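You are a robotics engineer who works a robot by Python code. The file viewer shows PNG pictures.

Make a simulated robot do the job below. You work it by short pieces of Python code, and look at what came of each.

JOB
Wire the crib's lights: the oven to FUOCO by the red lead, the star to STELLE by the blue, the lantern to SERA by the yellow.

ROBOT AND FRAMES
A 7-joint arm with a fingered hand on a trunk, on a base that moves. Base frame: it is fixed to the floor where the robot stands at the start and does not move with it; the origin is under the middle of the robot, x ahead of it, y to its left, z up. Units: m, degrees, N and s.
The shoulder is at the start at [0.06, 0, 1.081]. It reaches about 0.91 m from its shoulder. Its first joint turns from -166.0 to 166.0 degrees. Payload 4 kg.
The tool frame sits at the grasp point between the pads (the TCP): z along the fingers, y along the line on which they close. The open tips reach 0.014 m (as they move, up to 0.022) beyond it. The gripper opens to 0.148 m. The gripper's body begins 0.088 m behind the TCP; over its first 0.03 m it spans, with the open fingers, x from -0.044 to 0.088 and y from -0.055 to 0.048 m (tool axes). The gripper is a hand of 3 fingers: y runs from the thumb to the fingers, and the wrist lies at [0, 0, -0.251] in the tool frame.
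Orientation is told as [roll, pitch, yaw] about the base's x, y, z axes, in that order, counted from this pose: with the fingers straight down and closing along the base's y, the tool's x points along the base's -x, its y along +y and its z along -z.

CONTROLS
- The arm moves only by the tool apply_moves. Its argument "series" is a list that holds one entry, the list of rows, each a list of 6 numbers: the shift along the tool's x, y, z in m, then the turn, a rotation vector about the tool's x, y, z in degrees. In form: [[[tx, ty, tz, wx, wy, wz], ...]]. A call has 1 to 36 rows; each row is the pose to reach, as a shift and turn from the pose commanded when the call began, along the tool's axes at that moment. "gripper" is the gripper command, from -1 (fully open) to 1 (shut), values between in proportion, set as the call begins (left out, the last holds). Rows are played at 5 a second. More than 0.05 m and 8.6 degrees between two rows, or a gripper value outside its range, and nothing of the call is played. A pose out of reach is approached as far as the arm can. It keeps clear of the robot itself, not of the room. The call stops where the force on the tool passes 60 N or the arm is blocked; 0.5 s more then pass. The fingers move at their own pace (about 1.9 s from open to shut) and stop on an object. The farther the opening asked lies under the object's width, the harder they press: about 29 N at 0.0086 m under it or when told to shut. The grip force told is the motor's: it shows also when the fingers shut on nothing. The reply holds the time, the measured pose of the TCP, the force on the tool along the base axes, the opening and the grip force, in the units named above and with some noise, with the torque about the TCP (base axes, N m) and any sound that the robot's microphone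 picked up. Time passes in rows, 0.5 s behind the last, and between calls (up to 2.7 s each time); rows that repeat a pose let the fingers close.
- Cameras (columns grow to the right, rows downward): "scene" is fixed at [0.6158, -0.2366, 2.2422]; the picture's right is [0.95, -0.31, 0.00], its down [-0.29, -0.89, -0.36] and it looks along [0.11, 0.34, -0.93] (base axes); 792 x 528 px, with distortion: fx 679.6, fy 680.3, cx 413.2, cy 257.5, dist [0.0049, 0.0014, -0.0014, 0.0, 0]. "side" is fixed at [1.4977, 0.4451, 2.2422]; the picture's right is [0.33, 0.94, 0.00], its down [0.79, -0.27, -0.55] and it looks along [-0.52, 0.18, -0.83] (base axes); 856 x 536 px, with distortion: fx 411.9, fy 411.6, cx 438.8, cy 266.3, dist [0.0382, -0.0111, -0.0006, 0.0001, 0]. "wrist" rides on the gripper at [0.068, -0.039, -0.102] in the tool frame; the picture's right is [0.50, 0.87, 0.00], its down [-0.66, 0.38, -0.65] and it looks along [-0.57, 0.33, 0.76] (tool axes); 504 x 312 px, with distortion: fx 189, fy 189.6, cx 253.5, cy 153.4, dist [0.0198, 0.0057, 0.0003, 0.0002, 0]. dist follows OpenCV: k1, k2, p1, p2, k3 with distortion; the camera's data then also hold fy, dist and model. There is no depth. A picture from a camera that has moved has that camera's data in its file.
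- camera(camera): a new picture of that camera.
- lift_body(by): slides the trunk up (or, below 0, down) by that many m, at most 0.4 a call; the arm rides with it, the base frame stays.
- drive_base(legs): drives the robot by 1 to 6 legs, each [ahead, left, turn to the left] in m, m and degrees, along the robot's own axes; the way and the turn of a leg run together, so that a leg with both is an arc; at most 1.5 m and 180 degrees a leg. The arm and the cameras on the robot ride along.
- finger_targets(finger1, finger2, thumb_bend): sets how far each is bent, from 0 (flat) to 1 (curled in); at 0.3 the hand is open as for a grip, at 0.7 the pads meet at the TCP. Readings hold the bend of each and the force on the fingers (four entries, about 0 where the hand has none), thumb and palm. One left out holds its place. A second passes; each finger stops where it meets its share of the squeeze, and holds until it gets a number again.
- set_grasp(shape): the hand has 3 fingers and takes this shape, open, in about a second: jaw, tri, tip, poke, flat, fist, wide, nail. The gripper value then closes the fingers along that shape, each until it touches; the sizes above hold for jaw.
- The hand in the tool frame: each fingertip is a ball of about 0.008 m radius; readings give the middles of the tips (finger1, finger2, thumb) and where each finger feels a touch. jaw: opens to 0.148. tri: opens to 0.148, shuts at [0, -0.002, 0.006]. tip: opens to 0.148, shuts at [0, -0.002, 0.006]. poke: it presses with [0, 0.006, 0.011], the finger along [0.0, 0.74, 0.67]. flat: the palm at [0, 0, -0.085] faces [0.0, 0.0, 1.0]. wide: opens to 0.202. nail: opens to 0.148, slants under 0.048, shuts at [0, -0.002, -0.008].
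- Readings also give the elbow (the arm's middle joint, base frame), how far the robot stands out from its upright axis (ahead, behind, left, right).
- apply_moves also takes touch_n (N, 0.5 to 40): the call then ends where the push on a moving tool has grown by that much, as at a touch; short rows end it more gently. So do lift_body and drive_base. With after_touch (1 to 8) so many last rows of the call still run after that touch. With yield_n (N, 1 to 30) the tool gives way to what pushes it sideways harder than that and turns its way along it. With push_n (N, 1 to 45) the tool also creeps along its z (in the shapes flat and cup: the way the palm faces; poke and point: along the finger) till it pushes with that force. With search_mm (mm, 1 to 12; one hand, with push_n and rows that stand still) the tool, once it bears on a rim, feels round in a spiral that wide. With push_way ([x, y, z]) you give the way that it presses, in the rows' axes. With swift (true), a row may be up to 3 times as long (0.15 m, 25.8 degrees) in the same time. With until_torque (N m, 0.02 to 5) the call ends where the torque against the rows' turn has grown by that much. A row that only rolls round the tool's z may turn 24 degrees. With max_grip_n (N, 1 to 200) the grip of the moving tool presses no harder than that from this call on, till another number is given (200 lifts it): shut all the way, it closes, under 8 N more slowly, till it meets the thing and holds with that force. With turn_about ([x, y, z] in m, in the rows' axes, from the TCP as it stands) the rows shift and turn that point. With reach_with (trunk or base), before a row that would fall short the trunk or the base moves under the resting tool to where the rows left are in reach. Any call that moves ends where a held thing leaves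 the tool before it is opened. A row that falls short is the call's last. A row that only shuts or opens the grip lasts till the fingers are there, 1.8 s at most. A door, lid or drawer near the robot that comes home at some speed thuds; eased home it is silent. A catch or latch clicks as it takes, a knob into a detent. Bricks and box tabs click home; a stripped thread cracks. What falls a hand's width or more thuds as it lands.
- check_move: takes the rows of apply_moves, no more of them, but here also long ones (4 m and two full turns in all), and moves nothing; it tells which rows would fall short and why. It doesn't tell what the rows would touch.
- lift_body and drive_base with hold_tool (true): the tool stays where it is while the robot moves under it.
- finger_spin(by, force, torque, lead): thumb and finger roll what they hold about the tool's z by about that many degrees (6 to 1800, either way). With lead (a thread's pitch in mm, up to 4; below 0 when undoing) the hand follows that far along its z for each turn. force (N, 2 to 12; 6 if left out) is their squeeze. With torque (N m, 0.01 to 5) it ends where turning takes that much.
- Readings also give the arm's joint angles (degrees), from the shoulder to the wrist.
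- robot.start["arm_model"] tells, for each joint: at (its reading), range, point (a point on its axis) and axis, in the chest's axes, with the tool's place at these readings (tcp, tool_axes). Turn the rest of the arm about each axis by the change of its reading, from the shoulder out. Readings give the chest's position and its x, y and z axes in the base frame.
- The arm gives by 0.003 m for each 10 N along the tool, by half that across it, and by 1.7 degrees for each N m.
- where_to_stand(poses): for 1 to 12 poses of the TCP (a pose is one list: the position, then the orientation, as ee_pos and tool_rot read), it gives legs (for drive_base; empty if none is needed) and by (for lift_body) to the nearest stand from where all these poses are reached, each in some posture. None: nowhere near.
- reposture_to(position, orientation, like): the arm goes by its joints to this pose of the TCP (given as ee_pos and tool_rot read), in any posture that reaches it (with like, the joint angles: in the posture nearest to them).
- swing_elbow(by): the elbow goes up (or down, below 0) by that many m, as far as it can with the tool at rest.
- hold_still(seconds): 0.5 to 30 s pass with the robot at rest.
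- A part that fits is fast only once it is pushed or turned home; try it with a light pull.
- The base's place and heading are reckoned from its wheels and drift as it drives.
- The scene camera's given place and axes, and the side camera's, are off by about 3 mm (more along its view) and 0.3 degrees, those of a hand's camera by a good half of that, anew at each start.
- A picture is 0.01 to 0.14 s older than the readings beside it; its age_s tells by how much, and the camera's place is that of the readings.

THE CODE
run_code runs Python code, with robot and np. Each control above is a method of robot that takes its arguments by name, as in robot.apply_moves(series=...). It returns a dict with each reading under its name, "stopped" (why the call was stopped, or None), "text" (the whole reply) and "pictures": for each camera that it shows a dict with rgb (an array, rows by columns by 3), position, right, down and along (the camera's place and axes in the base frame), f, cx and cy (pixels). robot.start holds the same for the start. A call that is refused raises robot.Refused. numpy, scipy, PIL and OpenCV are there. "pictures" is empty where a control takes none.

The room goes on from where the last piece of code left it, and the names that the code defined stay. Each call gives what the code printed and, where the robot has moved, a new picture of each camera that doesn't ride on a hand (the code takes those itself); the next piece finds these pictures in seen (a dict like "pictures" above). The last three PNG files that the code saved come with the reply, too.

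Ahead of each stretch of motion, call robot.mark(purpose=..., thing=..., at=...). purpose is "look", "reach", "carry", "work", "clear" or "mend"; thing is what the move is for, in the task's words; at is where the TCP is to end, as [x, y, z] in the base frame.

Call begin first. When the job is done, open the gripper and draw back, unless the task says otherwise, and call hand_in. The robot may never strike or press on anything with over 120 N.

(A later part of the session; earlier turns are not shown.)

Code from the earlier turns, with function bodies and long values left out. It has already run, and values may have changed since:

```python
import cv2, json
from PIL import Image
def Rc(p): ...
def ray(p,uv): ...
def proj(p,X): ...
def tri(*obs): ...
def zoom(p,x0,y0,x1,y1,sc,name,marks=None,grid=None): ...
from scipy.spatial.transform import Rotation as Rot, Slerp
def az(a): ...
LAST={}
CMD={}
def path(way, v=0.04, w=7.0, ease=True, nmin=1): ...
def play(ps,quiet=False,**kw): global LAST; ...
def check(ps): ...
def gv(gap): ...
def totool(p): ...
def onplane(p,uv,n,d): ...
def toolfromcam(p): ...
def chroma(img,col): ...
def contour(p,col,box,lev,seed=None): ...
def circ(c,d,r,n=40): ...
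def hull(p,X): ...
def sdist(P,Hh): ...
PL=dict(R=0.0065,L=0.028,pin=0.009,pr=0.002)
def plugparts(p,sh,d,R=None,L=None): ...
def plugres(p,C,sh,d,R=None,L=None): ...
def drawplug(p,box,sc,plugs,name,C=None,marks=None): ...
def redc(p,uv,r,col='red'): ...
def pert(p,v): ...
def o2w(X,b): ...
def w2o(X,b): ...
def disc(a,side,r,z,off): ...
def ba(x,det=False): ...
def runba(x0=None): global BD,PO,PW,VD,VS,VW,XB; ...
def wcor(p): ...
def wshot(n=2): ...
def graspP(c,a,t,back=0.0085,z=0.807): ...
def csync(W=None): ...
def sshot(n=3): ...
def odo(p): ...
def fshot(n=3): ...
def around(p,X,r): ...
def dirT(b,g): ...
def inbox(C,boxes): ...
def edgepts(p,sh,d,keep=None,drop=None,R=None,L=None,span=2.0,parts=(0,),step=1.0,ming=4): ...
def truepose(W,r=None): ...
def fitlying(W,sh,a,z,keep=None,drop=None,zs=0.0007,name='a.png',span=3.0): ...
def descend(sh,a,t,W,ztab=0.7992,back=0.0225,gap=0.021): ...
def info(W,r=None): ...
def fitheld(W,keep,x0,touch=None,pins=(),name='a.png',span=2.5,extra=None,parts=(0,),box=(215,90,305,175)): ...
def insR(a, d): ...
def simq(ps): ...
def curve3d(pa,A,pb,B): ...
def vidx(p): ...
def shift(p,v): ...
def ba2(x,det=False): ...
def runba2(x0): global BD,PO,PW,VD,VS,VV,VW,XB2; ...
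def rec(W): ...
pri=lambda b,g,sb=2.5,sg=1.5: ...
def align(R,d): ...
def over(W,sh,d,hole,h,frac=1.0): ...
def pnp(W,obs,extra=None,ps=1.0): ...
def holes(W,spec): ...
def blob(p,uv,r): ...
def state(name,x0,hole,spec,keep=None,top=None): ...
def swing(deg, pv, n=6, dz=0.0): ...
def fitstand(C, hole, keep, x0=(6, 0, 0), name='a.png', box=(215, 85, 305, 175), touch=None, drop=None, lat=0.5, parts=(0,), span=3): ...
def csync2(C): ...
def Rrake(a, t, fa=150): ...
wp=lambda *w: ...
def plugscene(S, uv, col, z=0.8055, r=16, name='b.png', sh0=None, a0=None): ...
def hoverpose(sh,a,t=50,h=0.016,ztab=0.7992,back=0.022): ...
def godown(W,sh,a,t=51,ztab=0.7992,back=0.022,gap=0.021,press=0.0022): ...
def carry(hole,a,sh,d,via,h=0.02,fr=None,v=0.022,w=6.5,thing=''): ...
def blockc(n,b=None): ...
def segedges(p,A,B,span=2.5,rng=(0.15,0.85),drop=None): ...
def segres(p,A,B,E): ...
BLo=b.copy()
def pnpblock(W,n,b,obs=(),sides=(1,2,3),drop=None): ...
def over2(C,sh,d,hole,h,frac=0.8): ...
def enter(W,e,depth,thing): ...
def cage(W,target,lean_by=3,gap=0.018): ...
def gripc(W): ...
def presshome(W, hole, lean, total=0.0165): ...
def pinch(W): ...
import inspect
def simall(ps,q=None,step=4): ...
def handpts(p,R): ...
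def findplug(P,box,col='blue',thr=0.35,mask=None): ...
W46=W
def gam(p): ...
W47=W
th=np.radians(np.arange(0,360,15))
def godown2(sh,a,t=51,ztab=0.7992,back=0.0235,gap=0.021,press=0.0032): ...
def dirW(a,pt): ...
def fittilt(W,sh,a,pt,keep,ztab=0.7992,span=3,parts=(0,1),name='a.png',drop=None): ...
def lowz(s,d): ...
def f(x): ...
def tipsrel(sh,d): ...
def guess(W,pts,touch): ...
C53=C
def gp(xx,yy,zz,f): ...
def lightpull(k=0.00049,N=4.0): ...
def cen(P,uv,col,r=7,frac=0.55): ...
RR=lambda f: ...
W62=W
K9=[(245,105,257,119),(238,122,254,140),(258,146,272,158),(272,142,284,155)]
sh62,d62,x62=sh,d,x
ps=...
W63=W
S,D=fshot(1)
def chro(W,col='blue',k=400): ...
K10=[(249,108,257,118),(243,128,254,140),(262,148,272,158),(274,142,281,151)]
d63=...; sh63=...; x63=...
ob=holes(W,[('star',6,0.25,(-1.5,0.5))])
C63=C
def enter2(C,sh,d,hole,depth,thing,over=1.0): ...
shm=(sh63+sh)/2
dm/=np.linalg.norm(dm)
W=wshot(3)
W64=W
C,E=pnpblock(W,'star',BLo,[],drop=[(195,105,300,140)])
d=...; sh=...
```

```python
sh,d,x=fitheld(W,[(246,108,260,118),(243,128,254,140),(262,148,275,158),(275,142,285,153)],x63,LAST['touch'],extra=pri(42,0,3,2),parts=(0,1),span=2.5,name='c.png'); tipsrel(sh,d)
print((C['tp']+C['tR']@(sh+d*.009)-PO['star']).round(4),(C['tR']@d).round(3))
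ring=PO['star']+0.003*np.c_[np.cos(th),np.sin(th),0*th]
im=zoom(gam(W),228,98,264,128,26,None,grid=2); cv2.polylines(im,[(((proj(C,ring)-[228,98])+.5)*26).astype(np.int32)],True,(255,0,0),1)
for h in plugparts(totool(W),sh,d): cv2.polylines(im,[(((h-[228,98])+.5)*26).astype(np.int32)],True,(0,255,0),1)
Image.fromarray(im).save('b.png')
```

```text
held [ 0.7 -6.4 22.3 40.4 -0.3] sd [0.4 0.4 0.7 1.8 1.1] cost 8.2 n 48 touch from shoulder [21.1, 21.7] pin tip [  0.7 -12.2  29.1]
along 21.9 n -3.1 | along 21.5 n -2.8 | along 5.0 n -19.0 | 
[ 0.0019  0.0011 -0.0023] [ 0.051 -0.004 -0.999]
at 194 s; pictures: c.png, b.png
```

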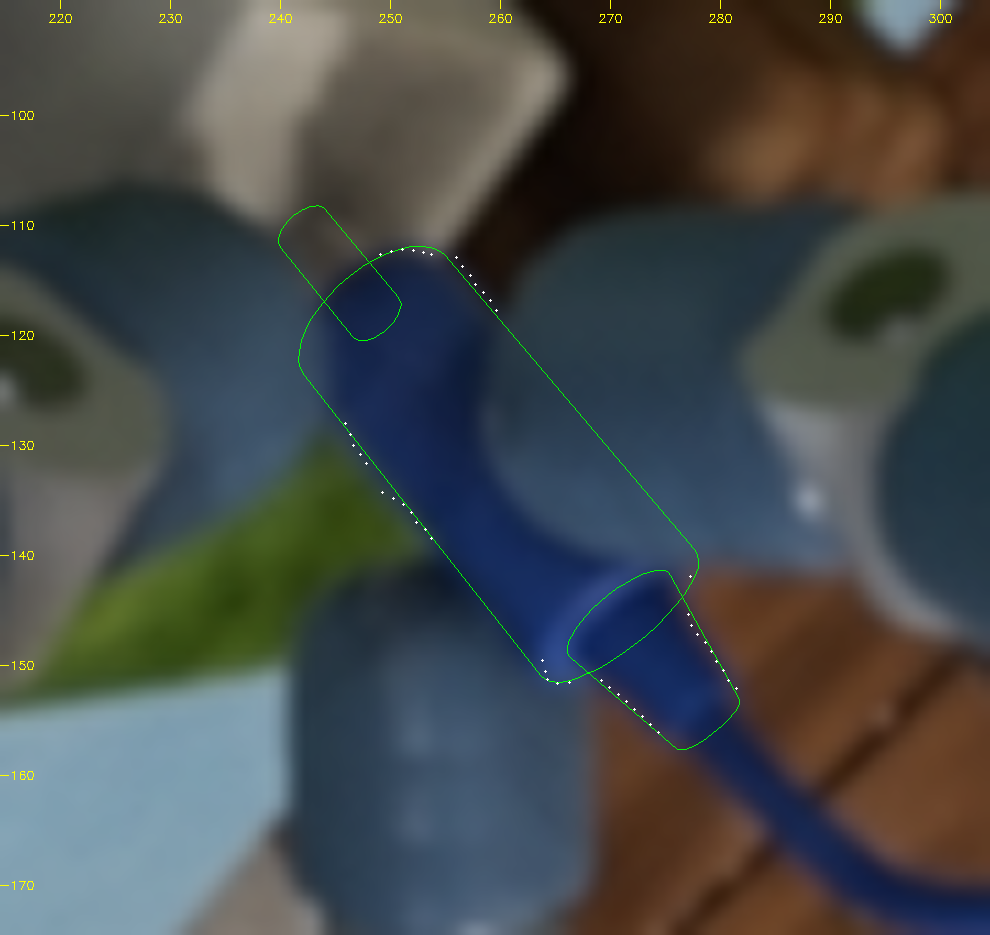

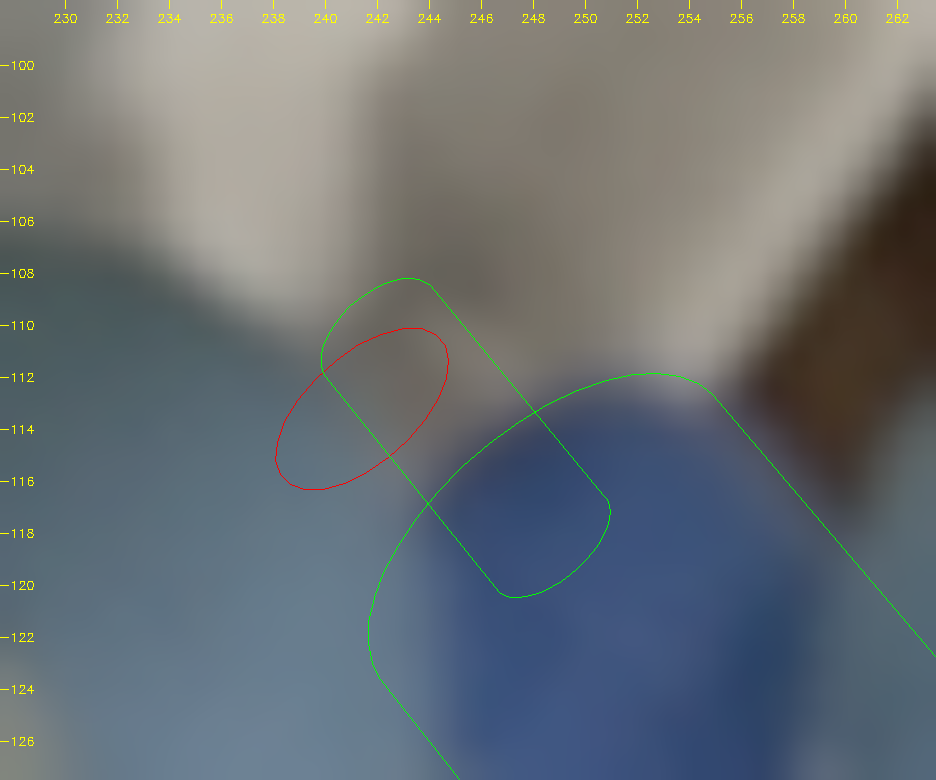

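```python
def blockedges(n,b=BLo,zl=0.8152):
    K=blockc(n,b); B=K.copy(); B[:,2]=zl; return K,B
K,B=blockedges('star')
print(proj(C63,K).round(1),proj(C63,B).round(1))
def outl(C,segs,span,drop): return [segedges(C,a,b,span,drop=drop) for a,b in segs]
segs=[(B[0],B[3]),(B[3],B[2]),(B[2],K[2]),(K[2],K[1]),(B[0],K[0])]
def relpnp(Cref,Wn,segs,dref,dnew):
    E0=outl(Cref,segs,3.5,dref); off=[np.median(segres(Cref,a,b,e)) if len(e) else 0 for (a,b),e in zip(segs,E0)]; print('offsets',np.round(off,2),[len(e) for e in E0])
    C=Wn
    for it in range(3):
        Es=outl(C,segs,3.5,dnew)
        ex=lambda c:np.concatenate([np.clip(segres(c,a,b,e)-o,-4,4)/.2/np.sqrt(max(1,len(e)/3)) for (a,b),e,o,e0 in zip(segs,Es,off,E0) if len(e)>1 and len(e0)>1])
        C=pnp(Wn,[],ex)
    return C,np.vstack([e for e in Es if len(e)]),np.vstack([e for e in E0 if len(e)])
C,E1,E0=relpnp(C63,W64,segs,[(195,107,300,140)],[(195,109,300,140)]); C64=C
print('hole in ref',proj(C63,PO['star']),'now',proj(C,PO['star']))
print(C['tp'],(C['tp']+C['tR']@(sh+d*.009)-PO['star']).round(4),(C['tR']@d).round(3))
Image.fromarray(np.hstack([zoom(gam(W63),190,50,275,130,7,None,marks=list(E0)),zoom(gam(W64),190,50,275,130,7,None,marks=list(E1)+[proj(C,PO['star'])[0]])])).save('a.png')
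```

```text
[[207.1 118.5]
 [238.4 121.8]
 [262.9  86.9]
 [232.1  75.4]] [[194.5  99.5]
 [226.3 105.6]
 [248.1  70.5]
 [216.2  56.3]]
offsets [-2.7 -1.7 -1.   0.1  0. ] [23, 17, 11, 11, 0]
pnp [-0.17 -1.06 -0.09 -0.   -0.02 -0.09] sd [0.35 0.27 0.35] cost 10.6
pnp [-0.23 -1.04 -0.07 -0.01 -0.02 -0.09] sd [0.34 0.27 0.35] cost 13.6
pnp [-0.21 -1.04 -0.08 -0.01 -0.02 -0.09] sd [0.34 0.27 0.35] cost 14.5
hole in ref [[237.79469099 101.69929512]] now [[242.5816406  111.99766843]]
[ 0.96969117 -0.09297837  0.86492615] [ 0.0008  0.0002 -0.0017] [ 0.053 -0.004 -0.999]
at 194 s; pictures: a.png
```

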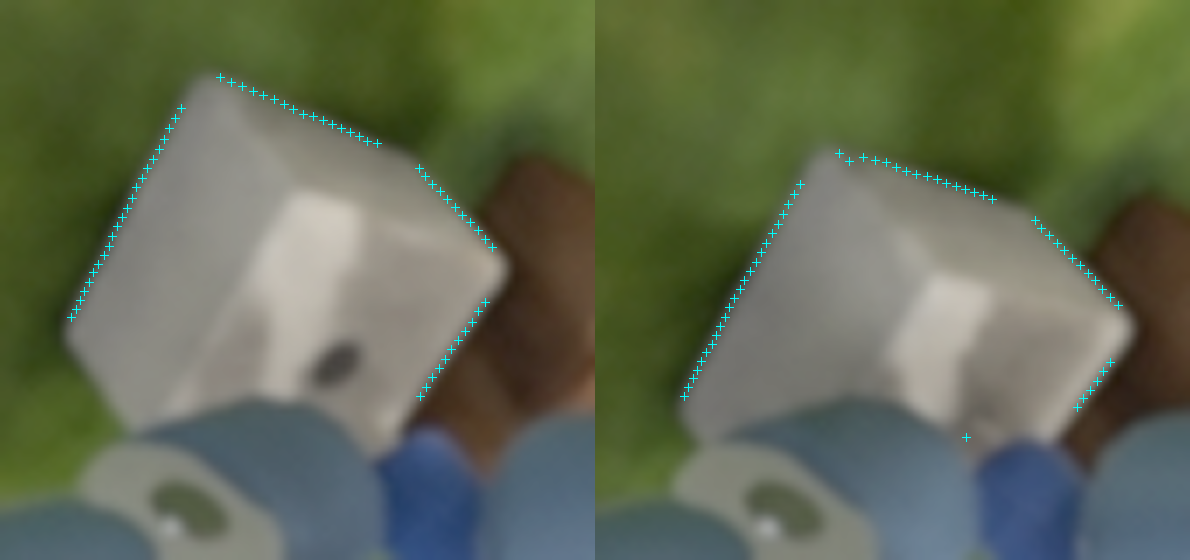

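```python
C46=pnp(W46,holes(W46,[('GIORNO',8,0.25,(-1,-2)),('STELLE',5,0.25,(-1,-2))]))
C47b=pnp(W47,holes(W47,[('GIORNO',8,0.25,(0,0)),('SERA',5,0.25,(0,-1))]))
ims=[]
for nm,Cc,n in (('46',C46,'star'),('47',C47b,'star'),('53',C53,'star'),('46',C46,'lantern'),('47',C47b,'lantern')):
    u=proj(Cc,PO[n])[0]; b=blob(Cc,u,3 if n=='lantern' or nm=='53' else 2); o,v=ray(Cc,b); t=((PO[n]-o)[:2]@v[:2])/(v[:2]@v[:2]); X=o+t*v
    print(nm,n,u.round(1),b.round(1),'ray passes',((X-PO[n])*1000).round(1),'elev',np.degrees(np.arcsin(v[2])).round(0))
    ims.append(zoom(Cc,int(u[0])-12,int(u[1])-12,int(u[0])+12,int(u[1])+12,9,None,marks=[u]))
Image.fromarray(np.hstack(ims)).save('a.png')
o,v=ray(W63,ob[0][1]); t=((PO['star']-o)[:2]@v[:2])/(v[:2]@v[:2]); print('63',((o+t*v-PO['star'])*1000).round(1))
print(tri((C53,blob(C53,proj(C53,PO['star'])[0],3)),(W63,ob[0][1])))
```

```text
pnp [ 0.64 -1.05  1.62 -0.06 -0.03  0.02] sd [0.41 0.34 0.52] cost 2.8
pnp [-0.01 -0.6   0.33 -0.03 -0.    0.02] sd [0.34 0.25 0.43] cost 0.5
46 star [280.7 160.3] [282.4 158.7] ray passes [ 4.   3.3 -0.4] elev -16.0
47 star [288.5 168.2] [288.2 168.5] ray passes [-0.7 -0.6  0.3] elev -14.0
53 star [321.  225.2] [321.3 225.8] ray passes [0.1 0.1 1. ] elev -18.0
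46 lantern [310.4 106.2] [310. 106.] ray passes [-0.1 -0.1 -0.7] elev -22.0
47 lantern [322.6 114.7] [322.3 114.8] ray passes [-0.2 -0.3 -0.2] elev -20.0
63 [-0.5 -1.2 -0.4]
(array([ 0.98015855, -0.09240286,  0.83700342]), [0.0008276665845504718, 0.000827666584550454])
at 194 s; pictures: a.png
```

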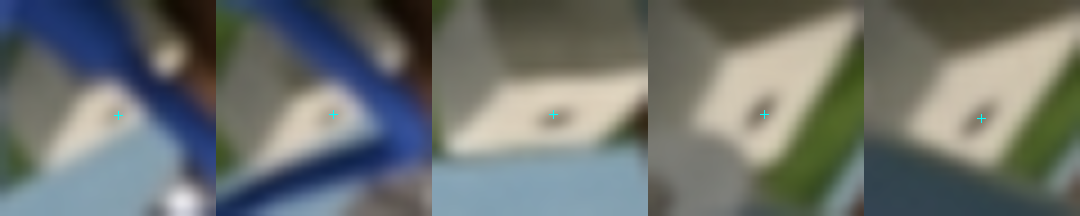

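```python
pv=(np.mean(LAST['touch'][:2],0)+np.mean(LAST['fingertips'][:2],0))/2; pv[0]=0; print(pv)
csync2(C64)
ps=swing(29,pv,8,0.0012); ps=[(p+np.array([0.0008,0,0])*min(1,(i+1)/3),R) for i,(p,R) in enumerate(ps)]
check(ps)
r=play(ps)
W=wshot(3); W65=W; info(W)
zoom(gam(W),180,60,330,210,6,'b.png',marks=[proj(W,PO['star']+[0,0,z])[0] for z in (0,0.006,0.033)],grid=10)
```

```text
[0.       0.005725 0.004225]
every row is in reach
fingertips at the last pose, as now bent (base frame): [[0.975, -0.081, 0.865], [0.978, -0.103, 0.865], [0.955, -0.095, 0.857]]
stopped: None | clock: 196.1 | ee_pos: [0.9702, -0.0921, 0.8676] | tool_rot: [14.2, -0.5, -82.0] | wrist_force: [1.2, 0.3, 2.8] | moment: [0.01, -0.04, 0.01] | finger_gap: 0.0112 | finger_force: 5.4 | bend: [0.69, 0.69, 0.64] | finger forces: [5.6, 5.4, 0.1, 0.0, 0.1, 0.0] | fingertips: [[0.0113, 0.0054, 0.0036], [-0.011, 0.0063, 0.0038], [0.0003, -0.0176, 0.0061]] | joint angles: [17.0, 66.6, -9.0, 42.7, 16.7, 59.0, -34.8]
  + touch [[0.006, 0.007, 0.0047], [-0.0064, 0.0078, 0.0054], None]
  + joints allow a turn about the tool's z of [220.0, -150.0]
cam tool [ 0.9705 -0.0928  0.8667] [ 14.09  -0.45 -82.  ] tips [[0.9749, -0.0808, 0.8645], [0.979, -0.1028, 0.8647], [0.955, -0.0948, 0.8565]]
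touch world [[0.9775, -0.0858, 0.8638], [0.9801, -0.098, 0.8634], None]
at 196 s; pictures: scene, side, b.png
```

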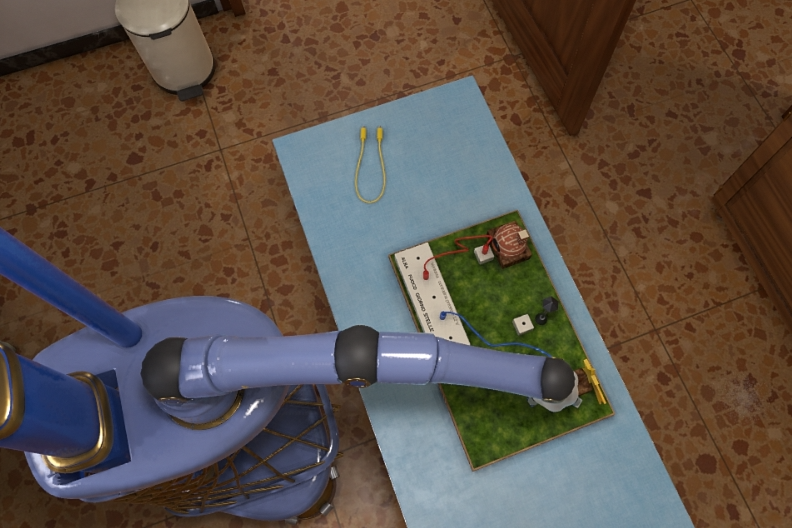

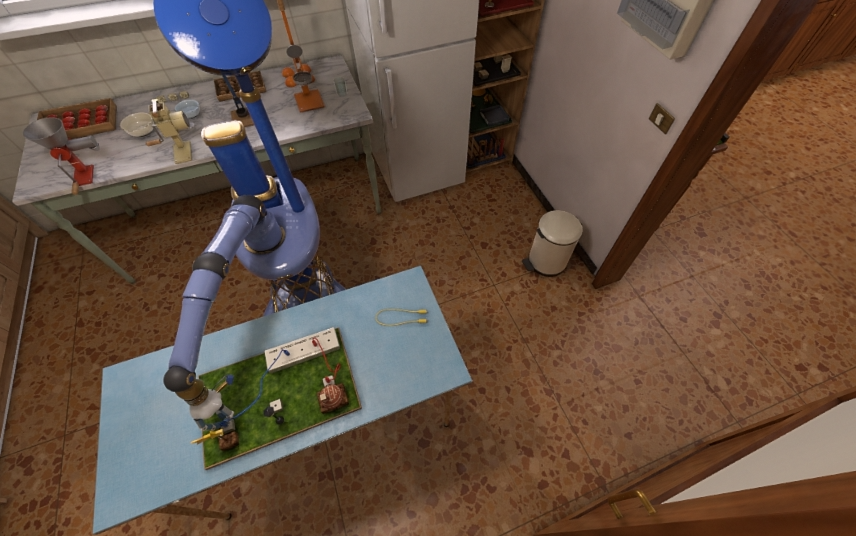

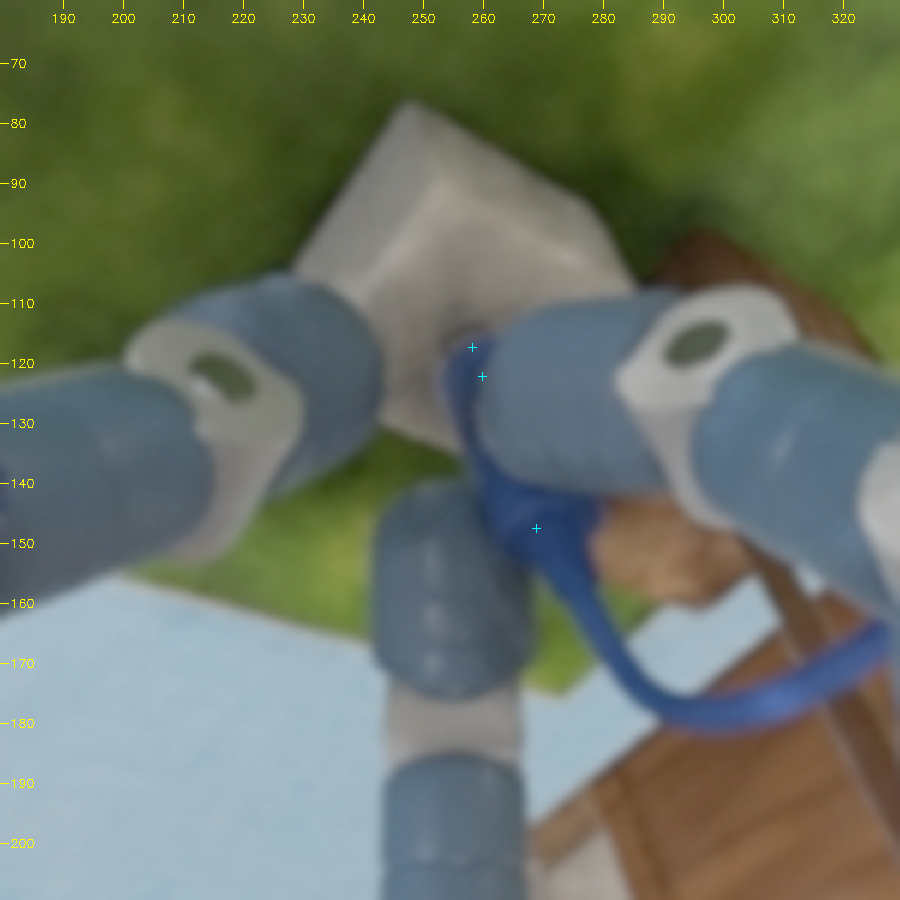

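```python
C,E1,E0=relpnp(C63,W65,segs[:3],[(195,107,300,140)],[(195,104,236,140),(270,106,330,140)]); C65=C; print(C['tp'],proj(C,PO['star']))
tg=PO['star']+az(20)*0.0025+[0,0,0.0235]
robot.mark(purpose='work',thing='blue plug in the star\'s socket: grip with three fingers',at=[float(v) for v in tg-C['tR']@[0,0,0.006]])
r=cage(C,tg,lean_by=0,gap=0.021)
W=wshot(3); W66=W; info(W)
C,E1,E0=relpnp(C63,W66,segs[:3],[(195,107,300,140)],[(195,104,240,140),(268,102,330,140)]); C66=C; info(C)
zoom(gam(W),180,60,330,210,6,'b.png',marks=[proj(C,PO['star']+[0,0,z])[0] for z in (0,0.006,0.033)]+list(E1),grid=10)
```

```text
offsets [-2.7 -1.7 -1. ] [23, 17, 11]
pnp [ 0.7  -0.39 -0.07 -0.01 -0.02 -0.  ] sd [0.42 0.32 0.75] cost 2.2
pnp [ 0.72 -0.4  -0.11 -0.01 -0.02 -0.01] sd [0.42 0.32 0.75] cost 2.1
pnp [ 0.72 -0.4  -0.11 -0.01 -0.02 -0.01] sd [0.42 0.32 0.75] cost 2.3
[ 0.97120067 -0.09326845  0.86665776] [[257.81266096 116.73619979]]
stopped: None | clock: 197.5 | ee_pos: [0.9817, -0.0896, 0.8669] | tool_rot: [14.1, -0.5, -82.0] | wrist_force: [0.0, -0.5, -0.7] | moment: [0.02, 0.0, 0.01] | finger_gap: 0.021 | finger_force: 0.1 | bend: [0.65, 0.64, 0.64] | finger forces: [0.0, 0.0, 0.0, 0.0, 0.0, 0.0] | fingertips: [[0.0171, 0.0091, 0.0055], [-0.0168, 0.0091, 0.0056], [0.0003, -0.0176, 0.0061]] | joint angles: [16.8, 69.5, -9.1, 36.9, 16.5, 61.8, -33.4]
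  + joints allow a turn about the tool's z of [210.0, -150.0]
cam tool [ 0.9802 -0.0887  0.8655] [ 14.17  -0.5  -81.93] tips [[0.9878, -0.0704, 0.8622], [0.9926, -0.1039, 0.8624], [0.9647, -0.0907, 0.8552]]
offsets [-2.7 -1.7 -1. ] [23, 17, 11]
pnp [ 0.95 -1.53 -0.63 -0.02 -0.02 -0.02] sd [0.37 0.31 0.71] cost 4.3
pnp [ 0.94 -1.52 -0.65 -0.02 -0.02 -0.02] sd [0.37 0.31 0.71] cost 4.2
pnp [ 0.95 -1.52 -0.67 -0.02 -0.02 -0.02] sd [0.37 0.31 0.71] cost 4.3
cam tool [ 0.9811 -0.0903  0.8649] [ 14.19  -0.52 -81.95] tips [[0.9888, -0.072, 0.8616], [0.9936, -0.1055, 0.8618], [0.9657, -0.0923, 0.8546]]
at 198 s; pictures: scene, side, b.png
```

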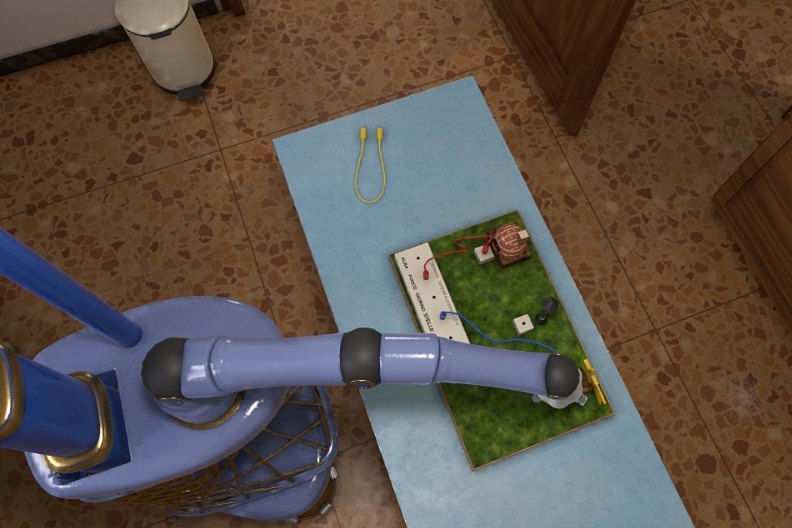

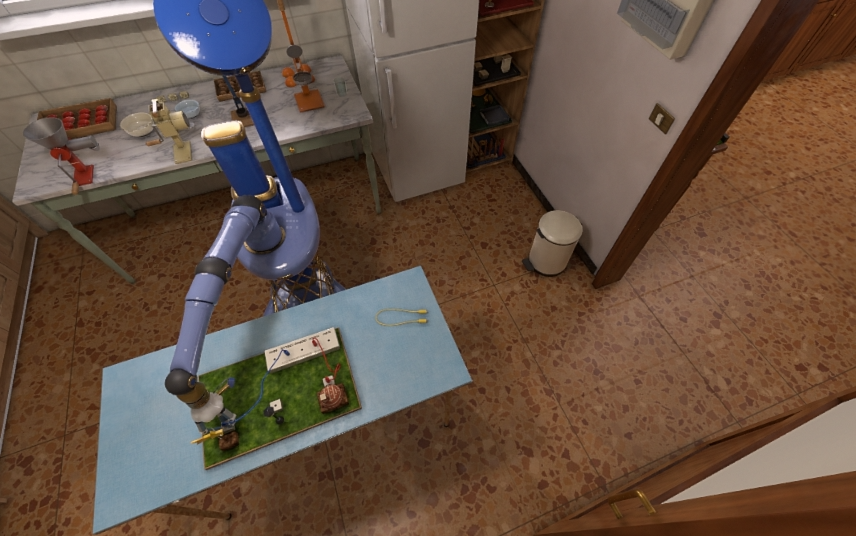

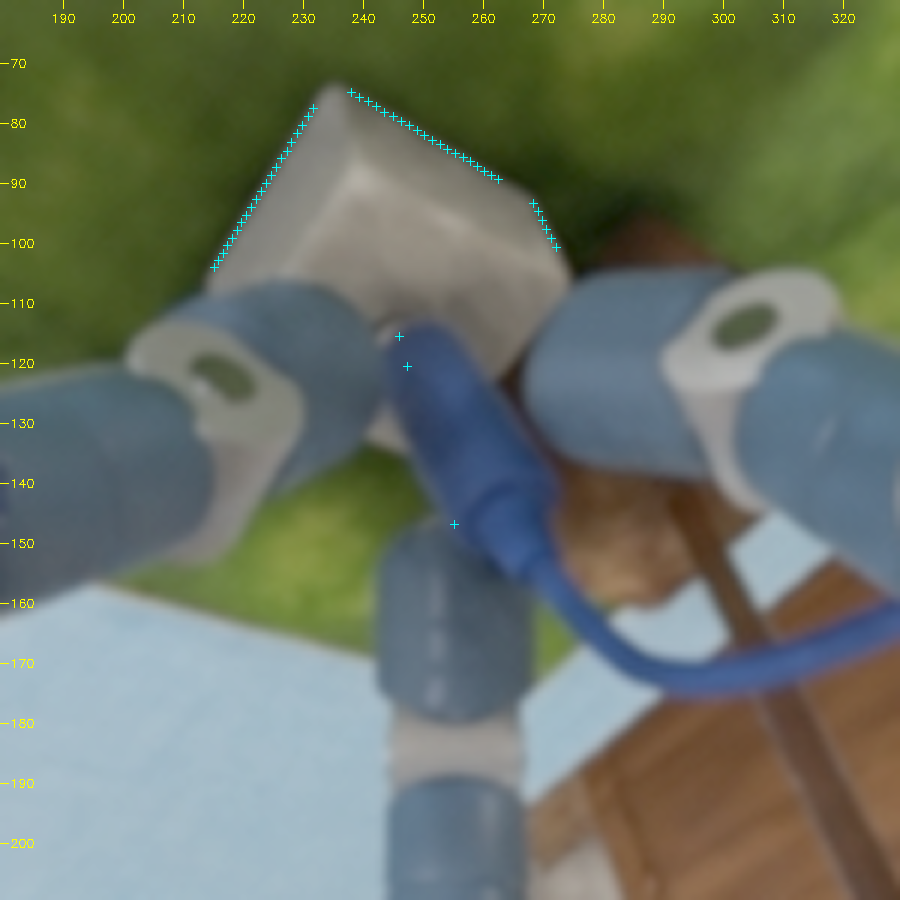

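```python
K11=[(244,108,272,140),(243,125,258,147),(256,146,275,158)]
sh,d,xs=fitstand(C66,'star',K11,x0=(6.5,7,9),parts=(0,1),box=(215,95,305,175),drop=[(238,108,246,124)])
for h in (0.024,):
    P=sh-d*(h-(sh[2]-PO['star'][2])); print(h,(P-PO['star']).round(4),'tool',(C66['tR'].T@(P-C66['tp'])*1000).round(1))
print('d tool',C66['tR'].T@d); tipsrel(C66['tR'].T@(sh-C66['tp']),C66['tR'].T@d)
```

```text
standing: gap mm, lean x,y deg, side [ 9.5  1.   9.7 -0.2  0.4] sd [1.  1.4 0.8 0.4 0.3] cost 13.1 72
0.024 [0.0003 0.0044 0.0238] tool [ 3.6 -1.5  3.7]
d tool [-0.15294683 -0.28183391  0.94719184]
along 18.0 n 10.5 | along 12.7 n 10.5 | along 7.3 n -14.6 |
at 198 s; pictures: a.png
```

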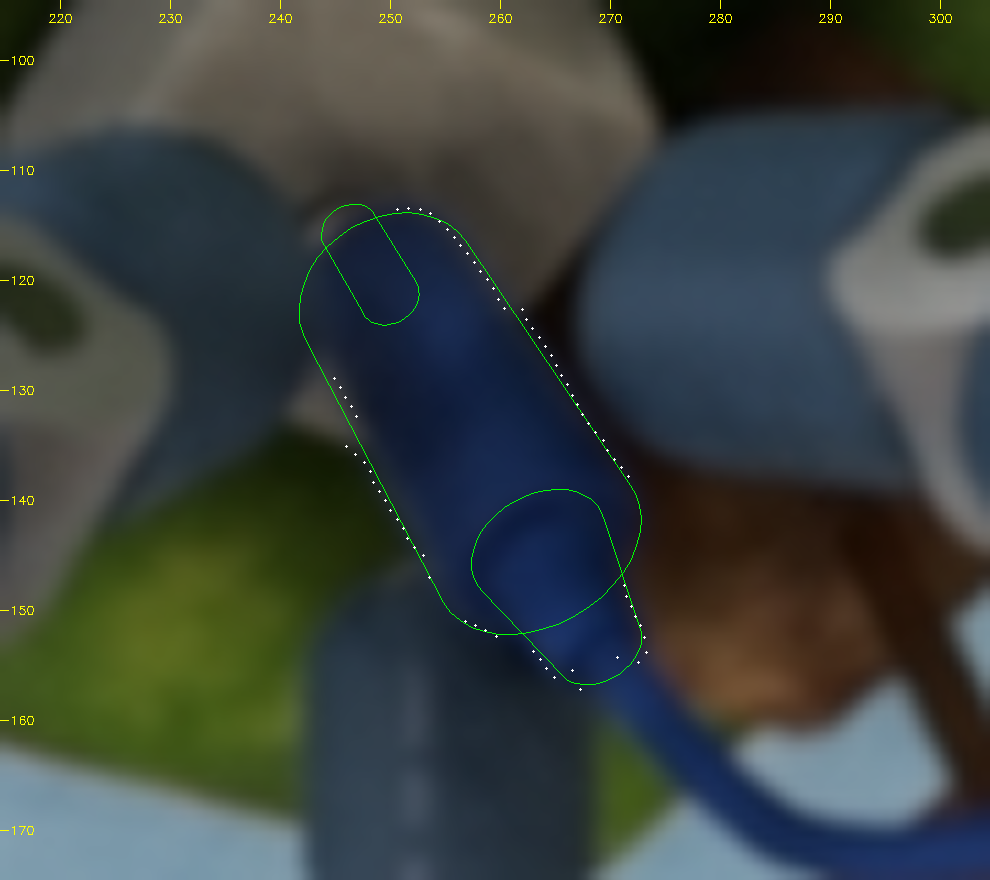

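```python
csync2(C66)
r=play([(CMD['p'],CMD['R'])],gripper=1)
W=wshot(3); W67=W
C,E1,E0=relpnp(C63,W67,segs[:3],[(195,107,300,140)],[(195,106,240,140),(268,106,330,140)]); C67=C; info(C)
print('grip centre',(gripc(C)-PO['star']).round(4))
zoom(gam(W),200,70,310,180,9,'b.png',marks=[proj(C,PO['star']+[0,0,z])[0] for z in (0,0.006,0.033)],grid=10)
sh,d,xs=fitstand(C67,'star',[(244,108,256,120),(243,136,258,150),(252,146,272,160),(263,140,272,150)],x0=(6.5,5,2),parts=(0,1),box=(215,95,305,175),touch=LAST['touch'])
```

```text
stopped: None | clock: 201.9 | ee_pos: [0.9806, -0.09, 0.8663] | tool_rot: [13.9, -0.5, -82.0] | wrist_force: [-2.9, 0.4, 0.2] | moment: [-0.02, 0.05, 0.02] | finger_gap: 0.0074 | finger_force: 29.0 | bend: [0.68, 0.68, 0.68] | finger forces: [25.7, 26.8, 0.0, 0.0, 27.5, 0.0] | fingertips: [[0.0103, 0.0049, 0.006], [-0.0094, 0.0047, 0.006], [-0.0002, -0.0112, 0.005]] | joint angles: [16.8, 69.5, -9.2, 36.9, 16.5, 61.8, -33.4]
  + mean force [-0.92, -0.11, 0.05]
  + touch [[0.0061, 0.0043, 0.0056], [-0.0053, 0.0039, 0.0043], [0.0003, -0.0064, 0.0066]]
  + joints allow a turn about the tool's z of [210.0, -150.0]
offsets [-2.7 -1.7 -1. ] [23, 17, 11]
pnp [ 0.13 -1.   -1.5   0.01  0.   -0.03] sd [0.38 0.31 0.72] cost 5.2
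pnp [ 0.09 -1.01 -1.49  0.    0.01 -0.02] sd [0.38 0.31 0.72] cost 5.0
pnp [ 0.09 -1.02 -1.5   0.    0.01 -0.02] sd [0.38 0.31 0.72] cost 4.9
cam tool [ 0.9804 -0.0906  0.8649] [ 13.92  -0.31 -82.02] tips [[0.9851, -0.0796, 0.8602], [0.9877, -0.0991, 0.8602], [0.9709, -0.0922, 0.8573]]
touch world [[0.985, -0.0838, 0.8604], [0.9859, -0.0952, 0.8617], [0.9758, -0.091, 0.8569]]
grip centre [0.0023 0.0013 0.0226]
standing: gap mm, lean x,y deg, side [ 6.5  4.2  4.3  0.  -0.4] sd [0.8 1.5 0.8 0.4 0.3] cost 16.5 47
 touch over shoulder [17.7, 18.1, 13.0]
at 202 s; pictures: scene, side, b.png, a.png
```

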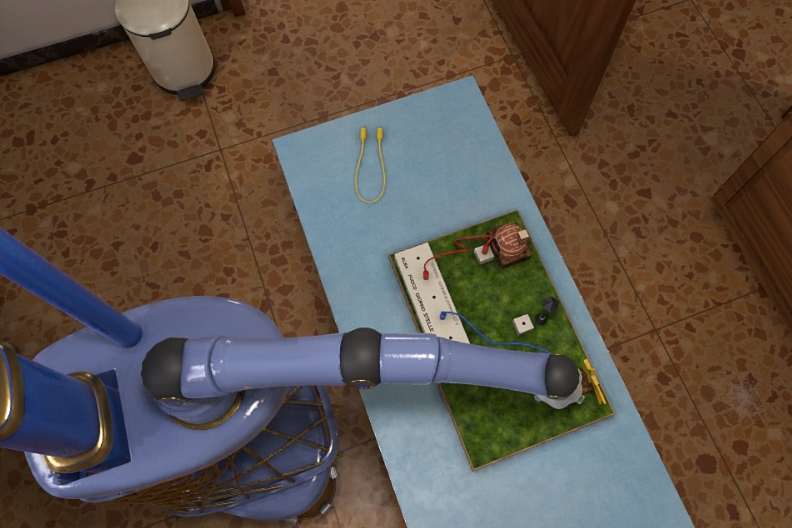

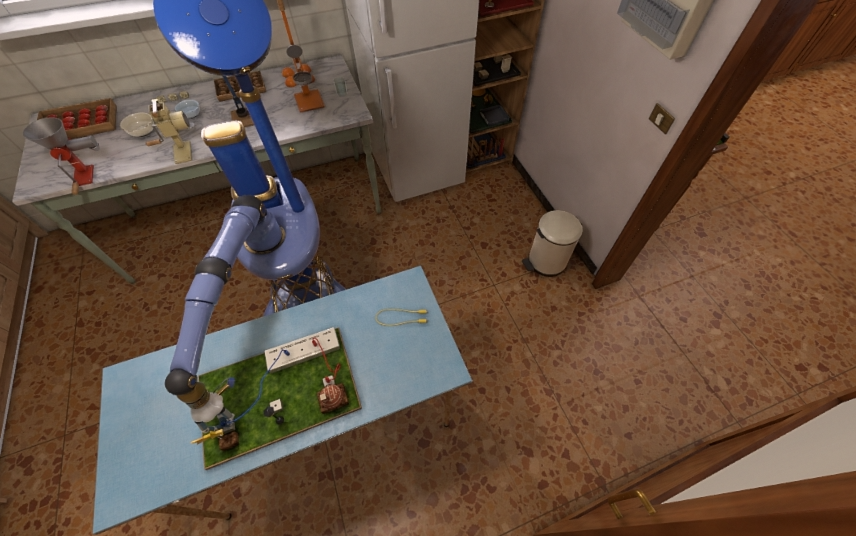

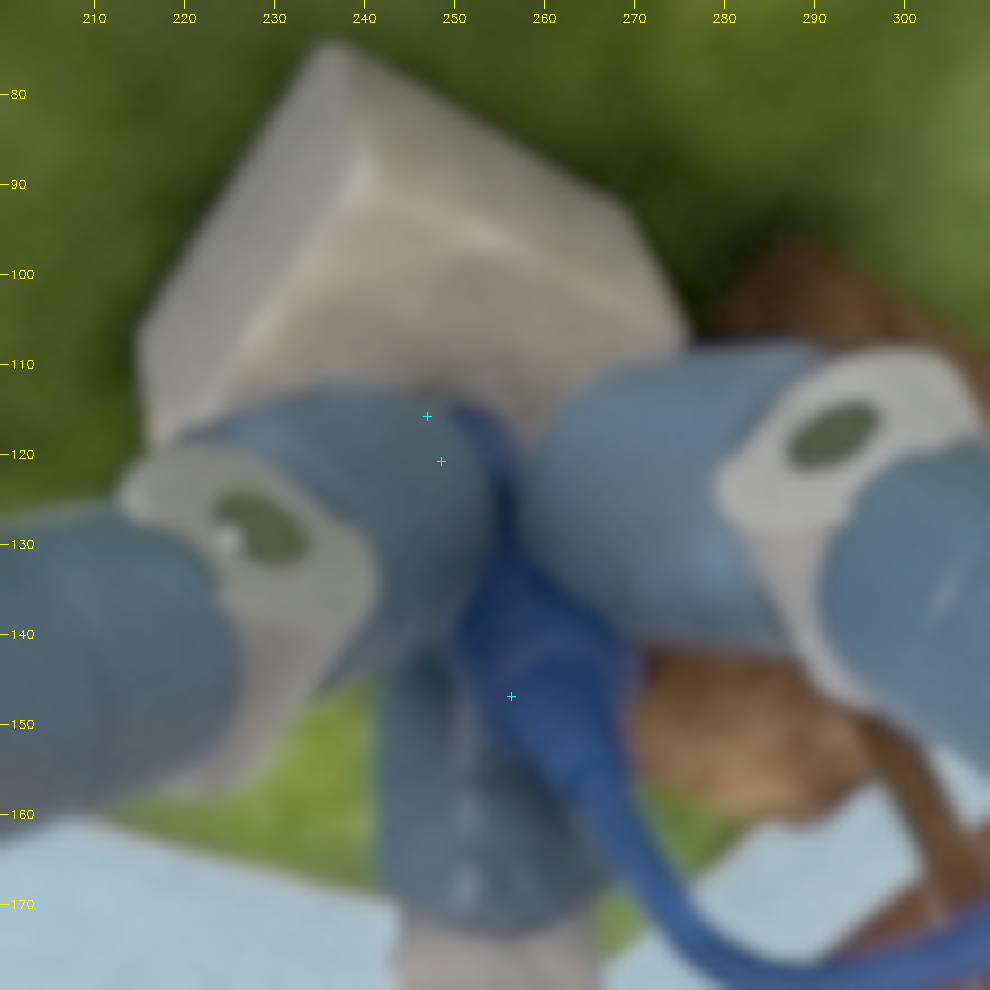

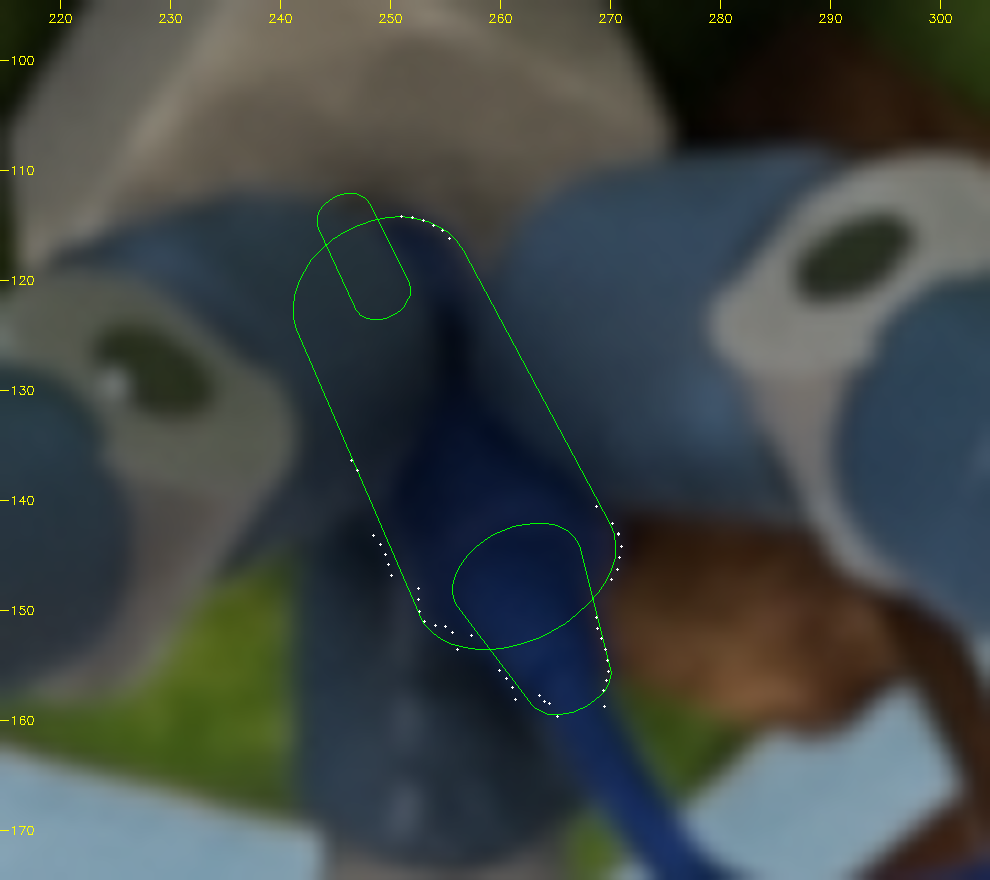

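```python
robot.mark(purpose='work',thing='blue plug: press home in the star\'s socket',at=[float(v) for v in PO['star']+[-0.002,0,0.022]])
r=presshome(C67,'star',(4.2,3.3))
W=wshot(2); W68=W; info(W)
zoom(gam(W),200,70,310,180,9,'b.png',marks=[proj(W,PO['star']+[0,0,z])[0] for z in (0,0.027)],grid=10)
```

```text
stopped: None | clock: 204.3 | ee_pos: [0.9774, -0.0932, 0.859] | tool_rot: [19.2, 2.1, -81.8] | wrist_force: [-4.9, 1.6, 16.4] | moment: [0.02, 0.03, 0.03] | finger_gap: 0.0081 | finger_force: 29.1 | bend: [0.68, 0.68, 0.68] | finger forces: [30.0, 29.6, 0.1, 0.1, 31.0, 0.0] | fingertips: [[0.0105, 0.0056, 0.0061], [-0.01, 0.0065, 0.0061], [0.0002, -0.0101, 0.0042]] | joint angles: [19.6, 66.0, -5.3, 46.6, 19.8, 53.2, -38.8]
  + mean force [-4.7, 1.88, 16.35]
  + touch [[0.0064, 0.0047, 0.0049], [-0.0061, 0.0039, 0.0053], [0.0, -0.0056, 0.0063]]
  + joints allow a turn about the tool's z of [220.0, -150.0]
  + heard snap
cam tool [ 0.9763 -0.0917  0.8568] [ 19.05   2.13 -81.9 ] tips [[0.982, -0.0802, 0.8533], [0.9858, -0.1004, 0.8528], [0.9682, -0.0924, 0.8496]]
touch world [[0.9814, -0.0844, 0.854], [0.9825, -0.0969, 0.8529], [0.9731, -0.0919, 0.8491]]
at 204 s; pictures: scene, side, b.png
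```

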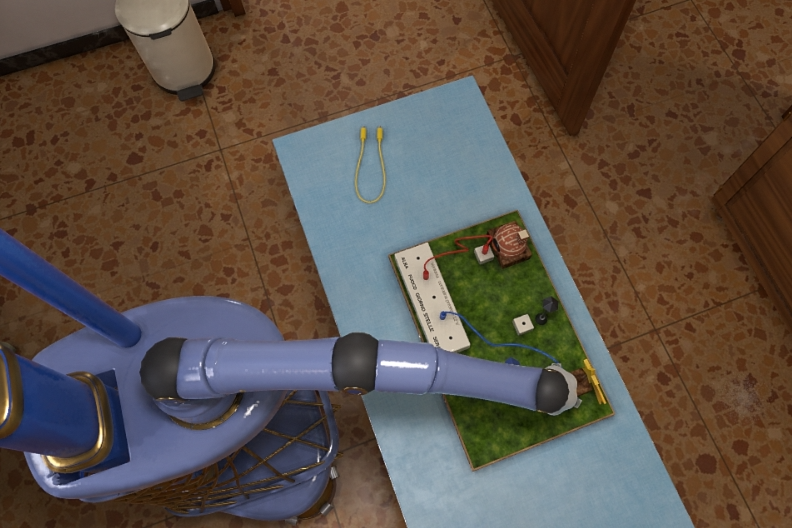

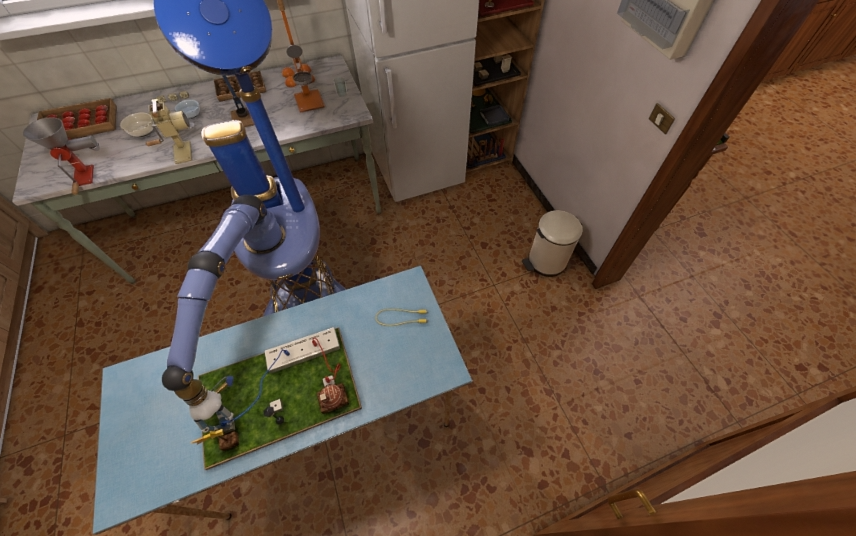

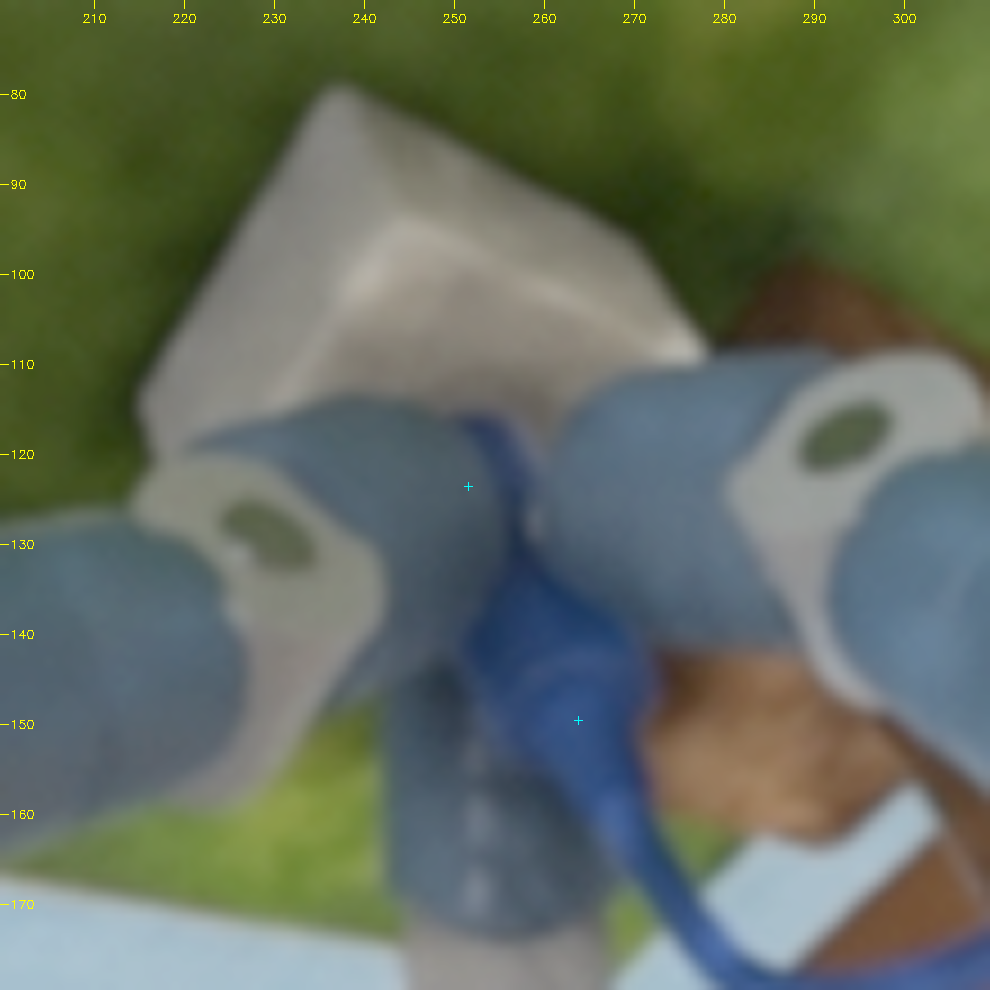

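```python
def lightpull(k=0.00059,extra=0.0026,ks=0.00012):
    f=np.array(LAST.get('mean force',LAST['wrist_force'])); up=f[2]*k+extra; p0=CMD['p'].copy(); s=np.r_[f[:2]*ks,0]
    return play([(p0+s*u+[0,0,up*u],CMD['R']) for u in (0.35,0.7,0.92,1,1,1)])
r=lightpull()
W=wshot(2); W69=W
S,D=fshot(3)
y1,ay1=plugscene(S,(363,133),'yellow',z=0.8058,a0=71,r=9,name='a.png')
y2,ay2=plugscene(S,(379,133),'yellow',z=0.8058,a0=71,r=9,name='b.png')
zoom(S,300,100,620,440,3,'c.png',grid=20)
```

```text
stopped: None | clock: 205.6 | ee_pos: [0.9772, -0.0913, 0.8609] | tool_rot: [18.7, 2.2, -81.9] | wrist_force: [-2.5, -0.2, -1.5] | moment: [0.01, 0.02, 0.02] | finger_gap: 0.0078 | finger_force: 28.6 | bend: [0.68, 0.68, 0.68] | finger forces: [26.0, 27.1, 0.0, 0.0, 28.3, 0.1] | fingertips: [[0.0102, 0.0056, 0.0056], [-0.0104, 0.0049, 0.0056], [0.0002, -0.011, 0.0047]] | joint angles: [19.5, 65.6, -5.5, 46.6, 19.5, 53.9, -38.3]
  + mean force [-1.74, -0.12, -0.03]
  + touch [[0.0057, 0.0044, 0.0046], [-0.006, 0.0038, 0.0041], [-0.0002, -0.0065, 0.0057]]
  + joints allow a turn about the tool's z of [220.0, -150.0]
plug shoulder [0.783  0.6447 0.8058] azimuth 72.2
plug shoulder [0.8205 0.6311 0.8058] azimuth 72.2
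at 206 s; pictures: scene, side, a.png, b.png, c.png
```

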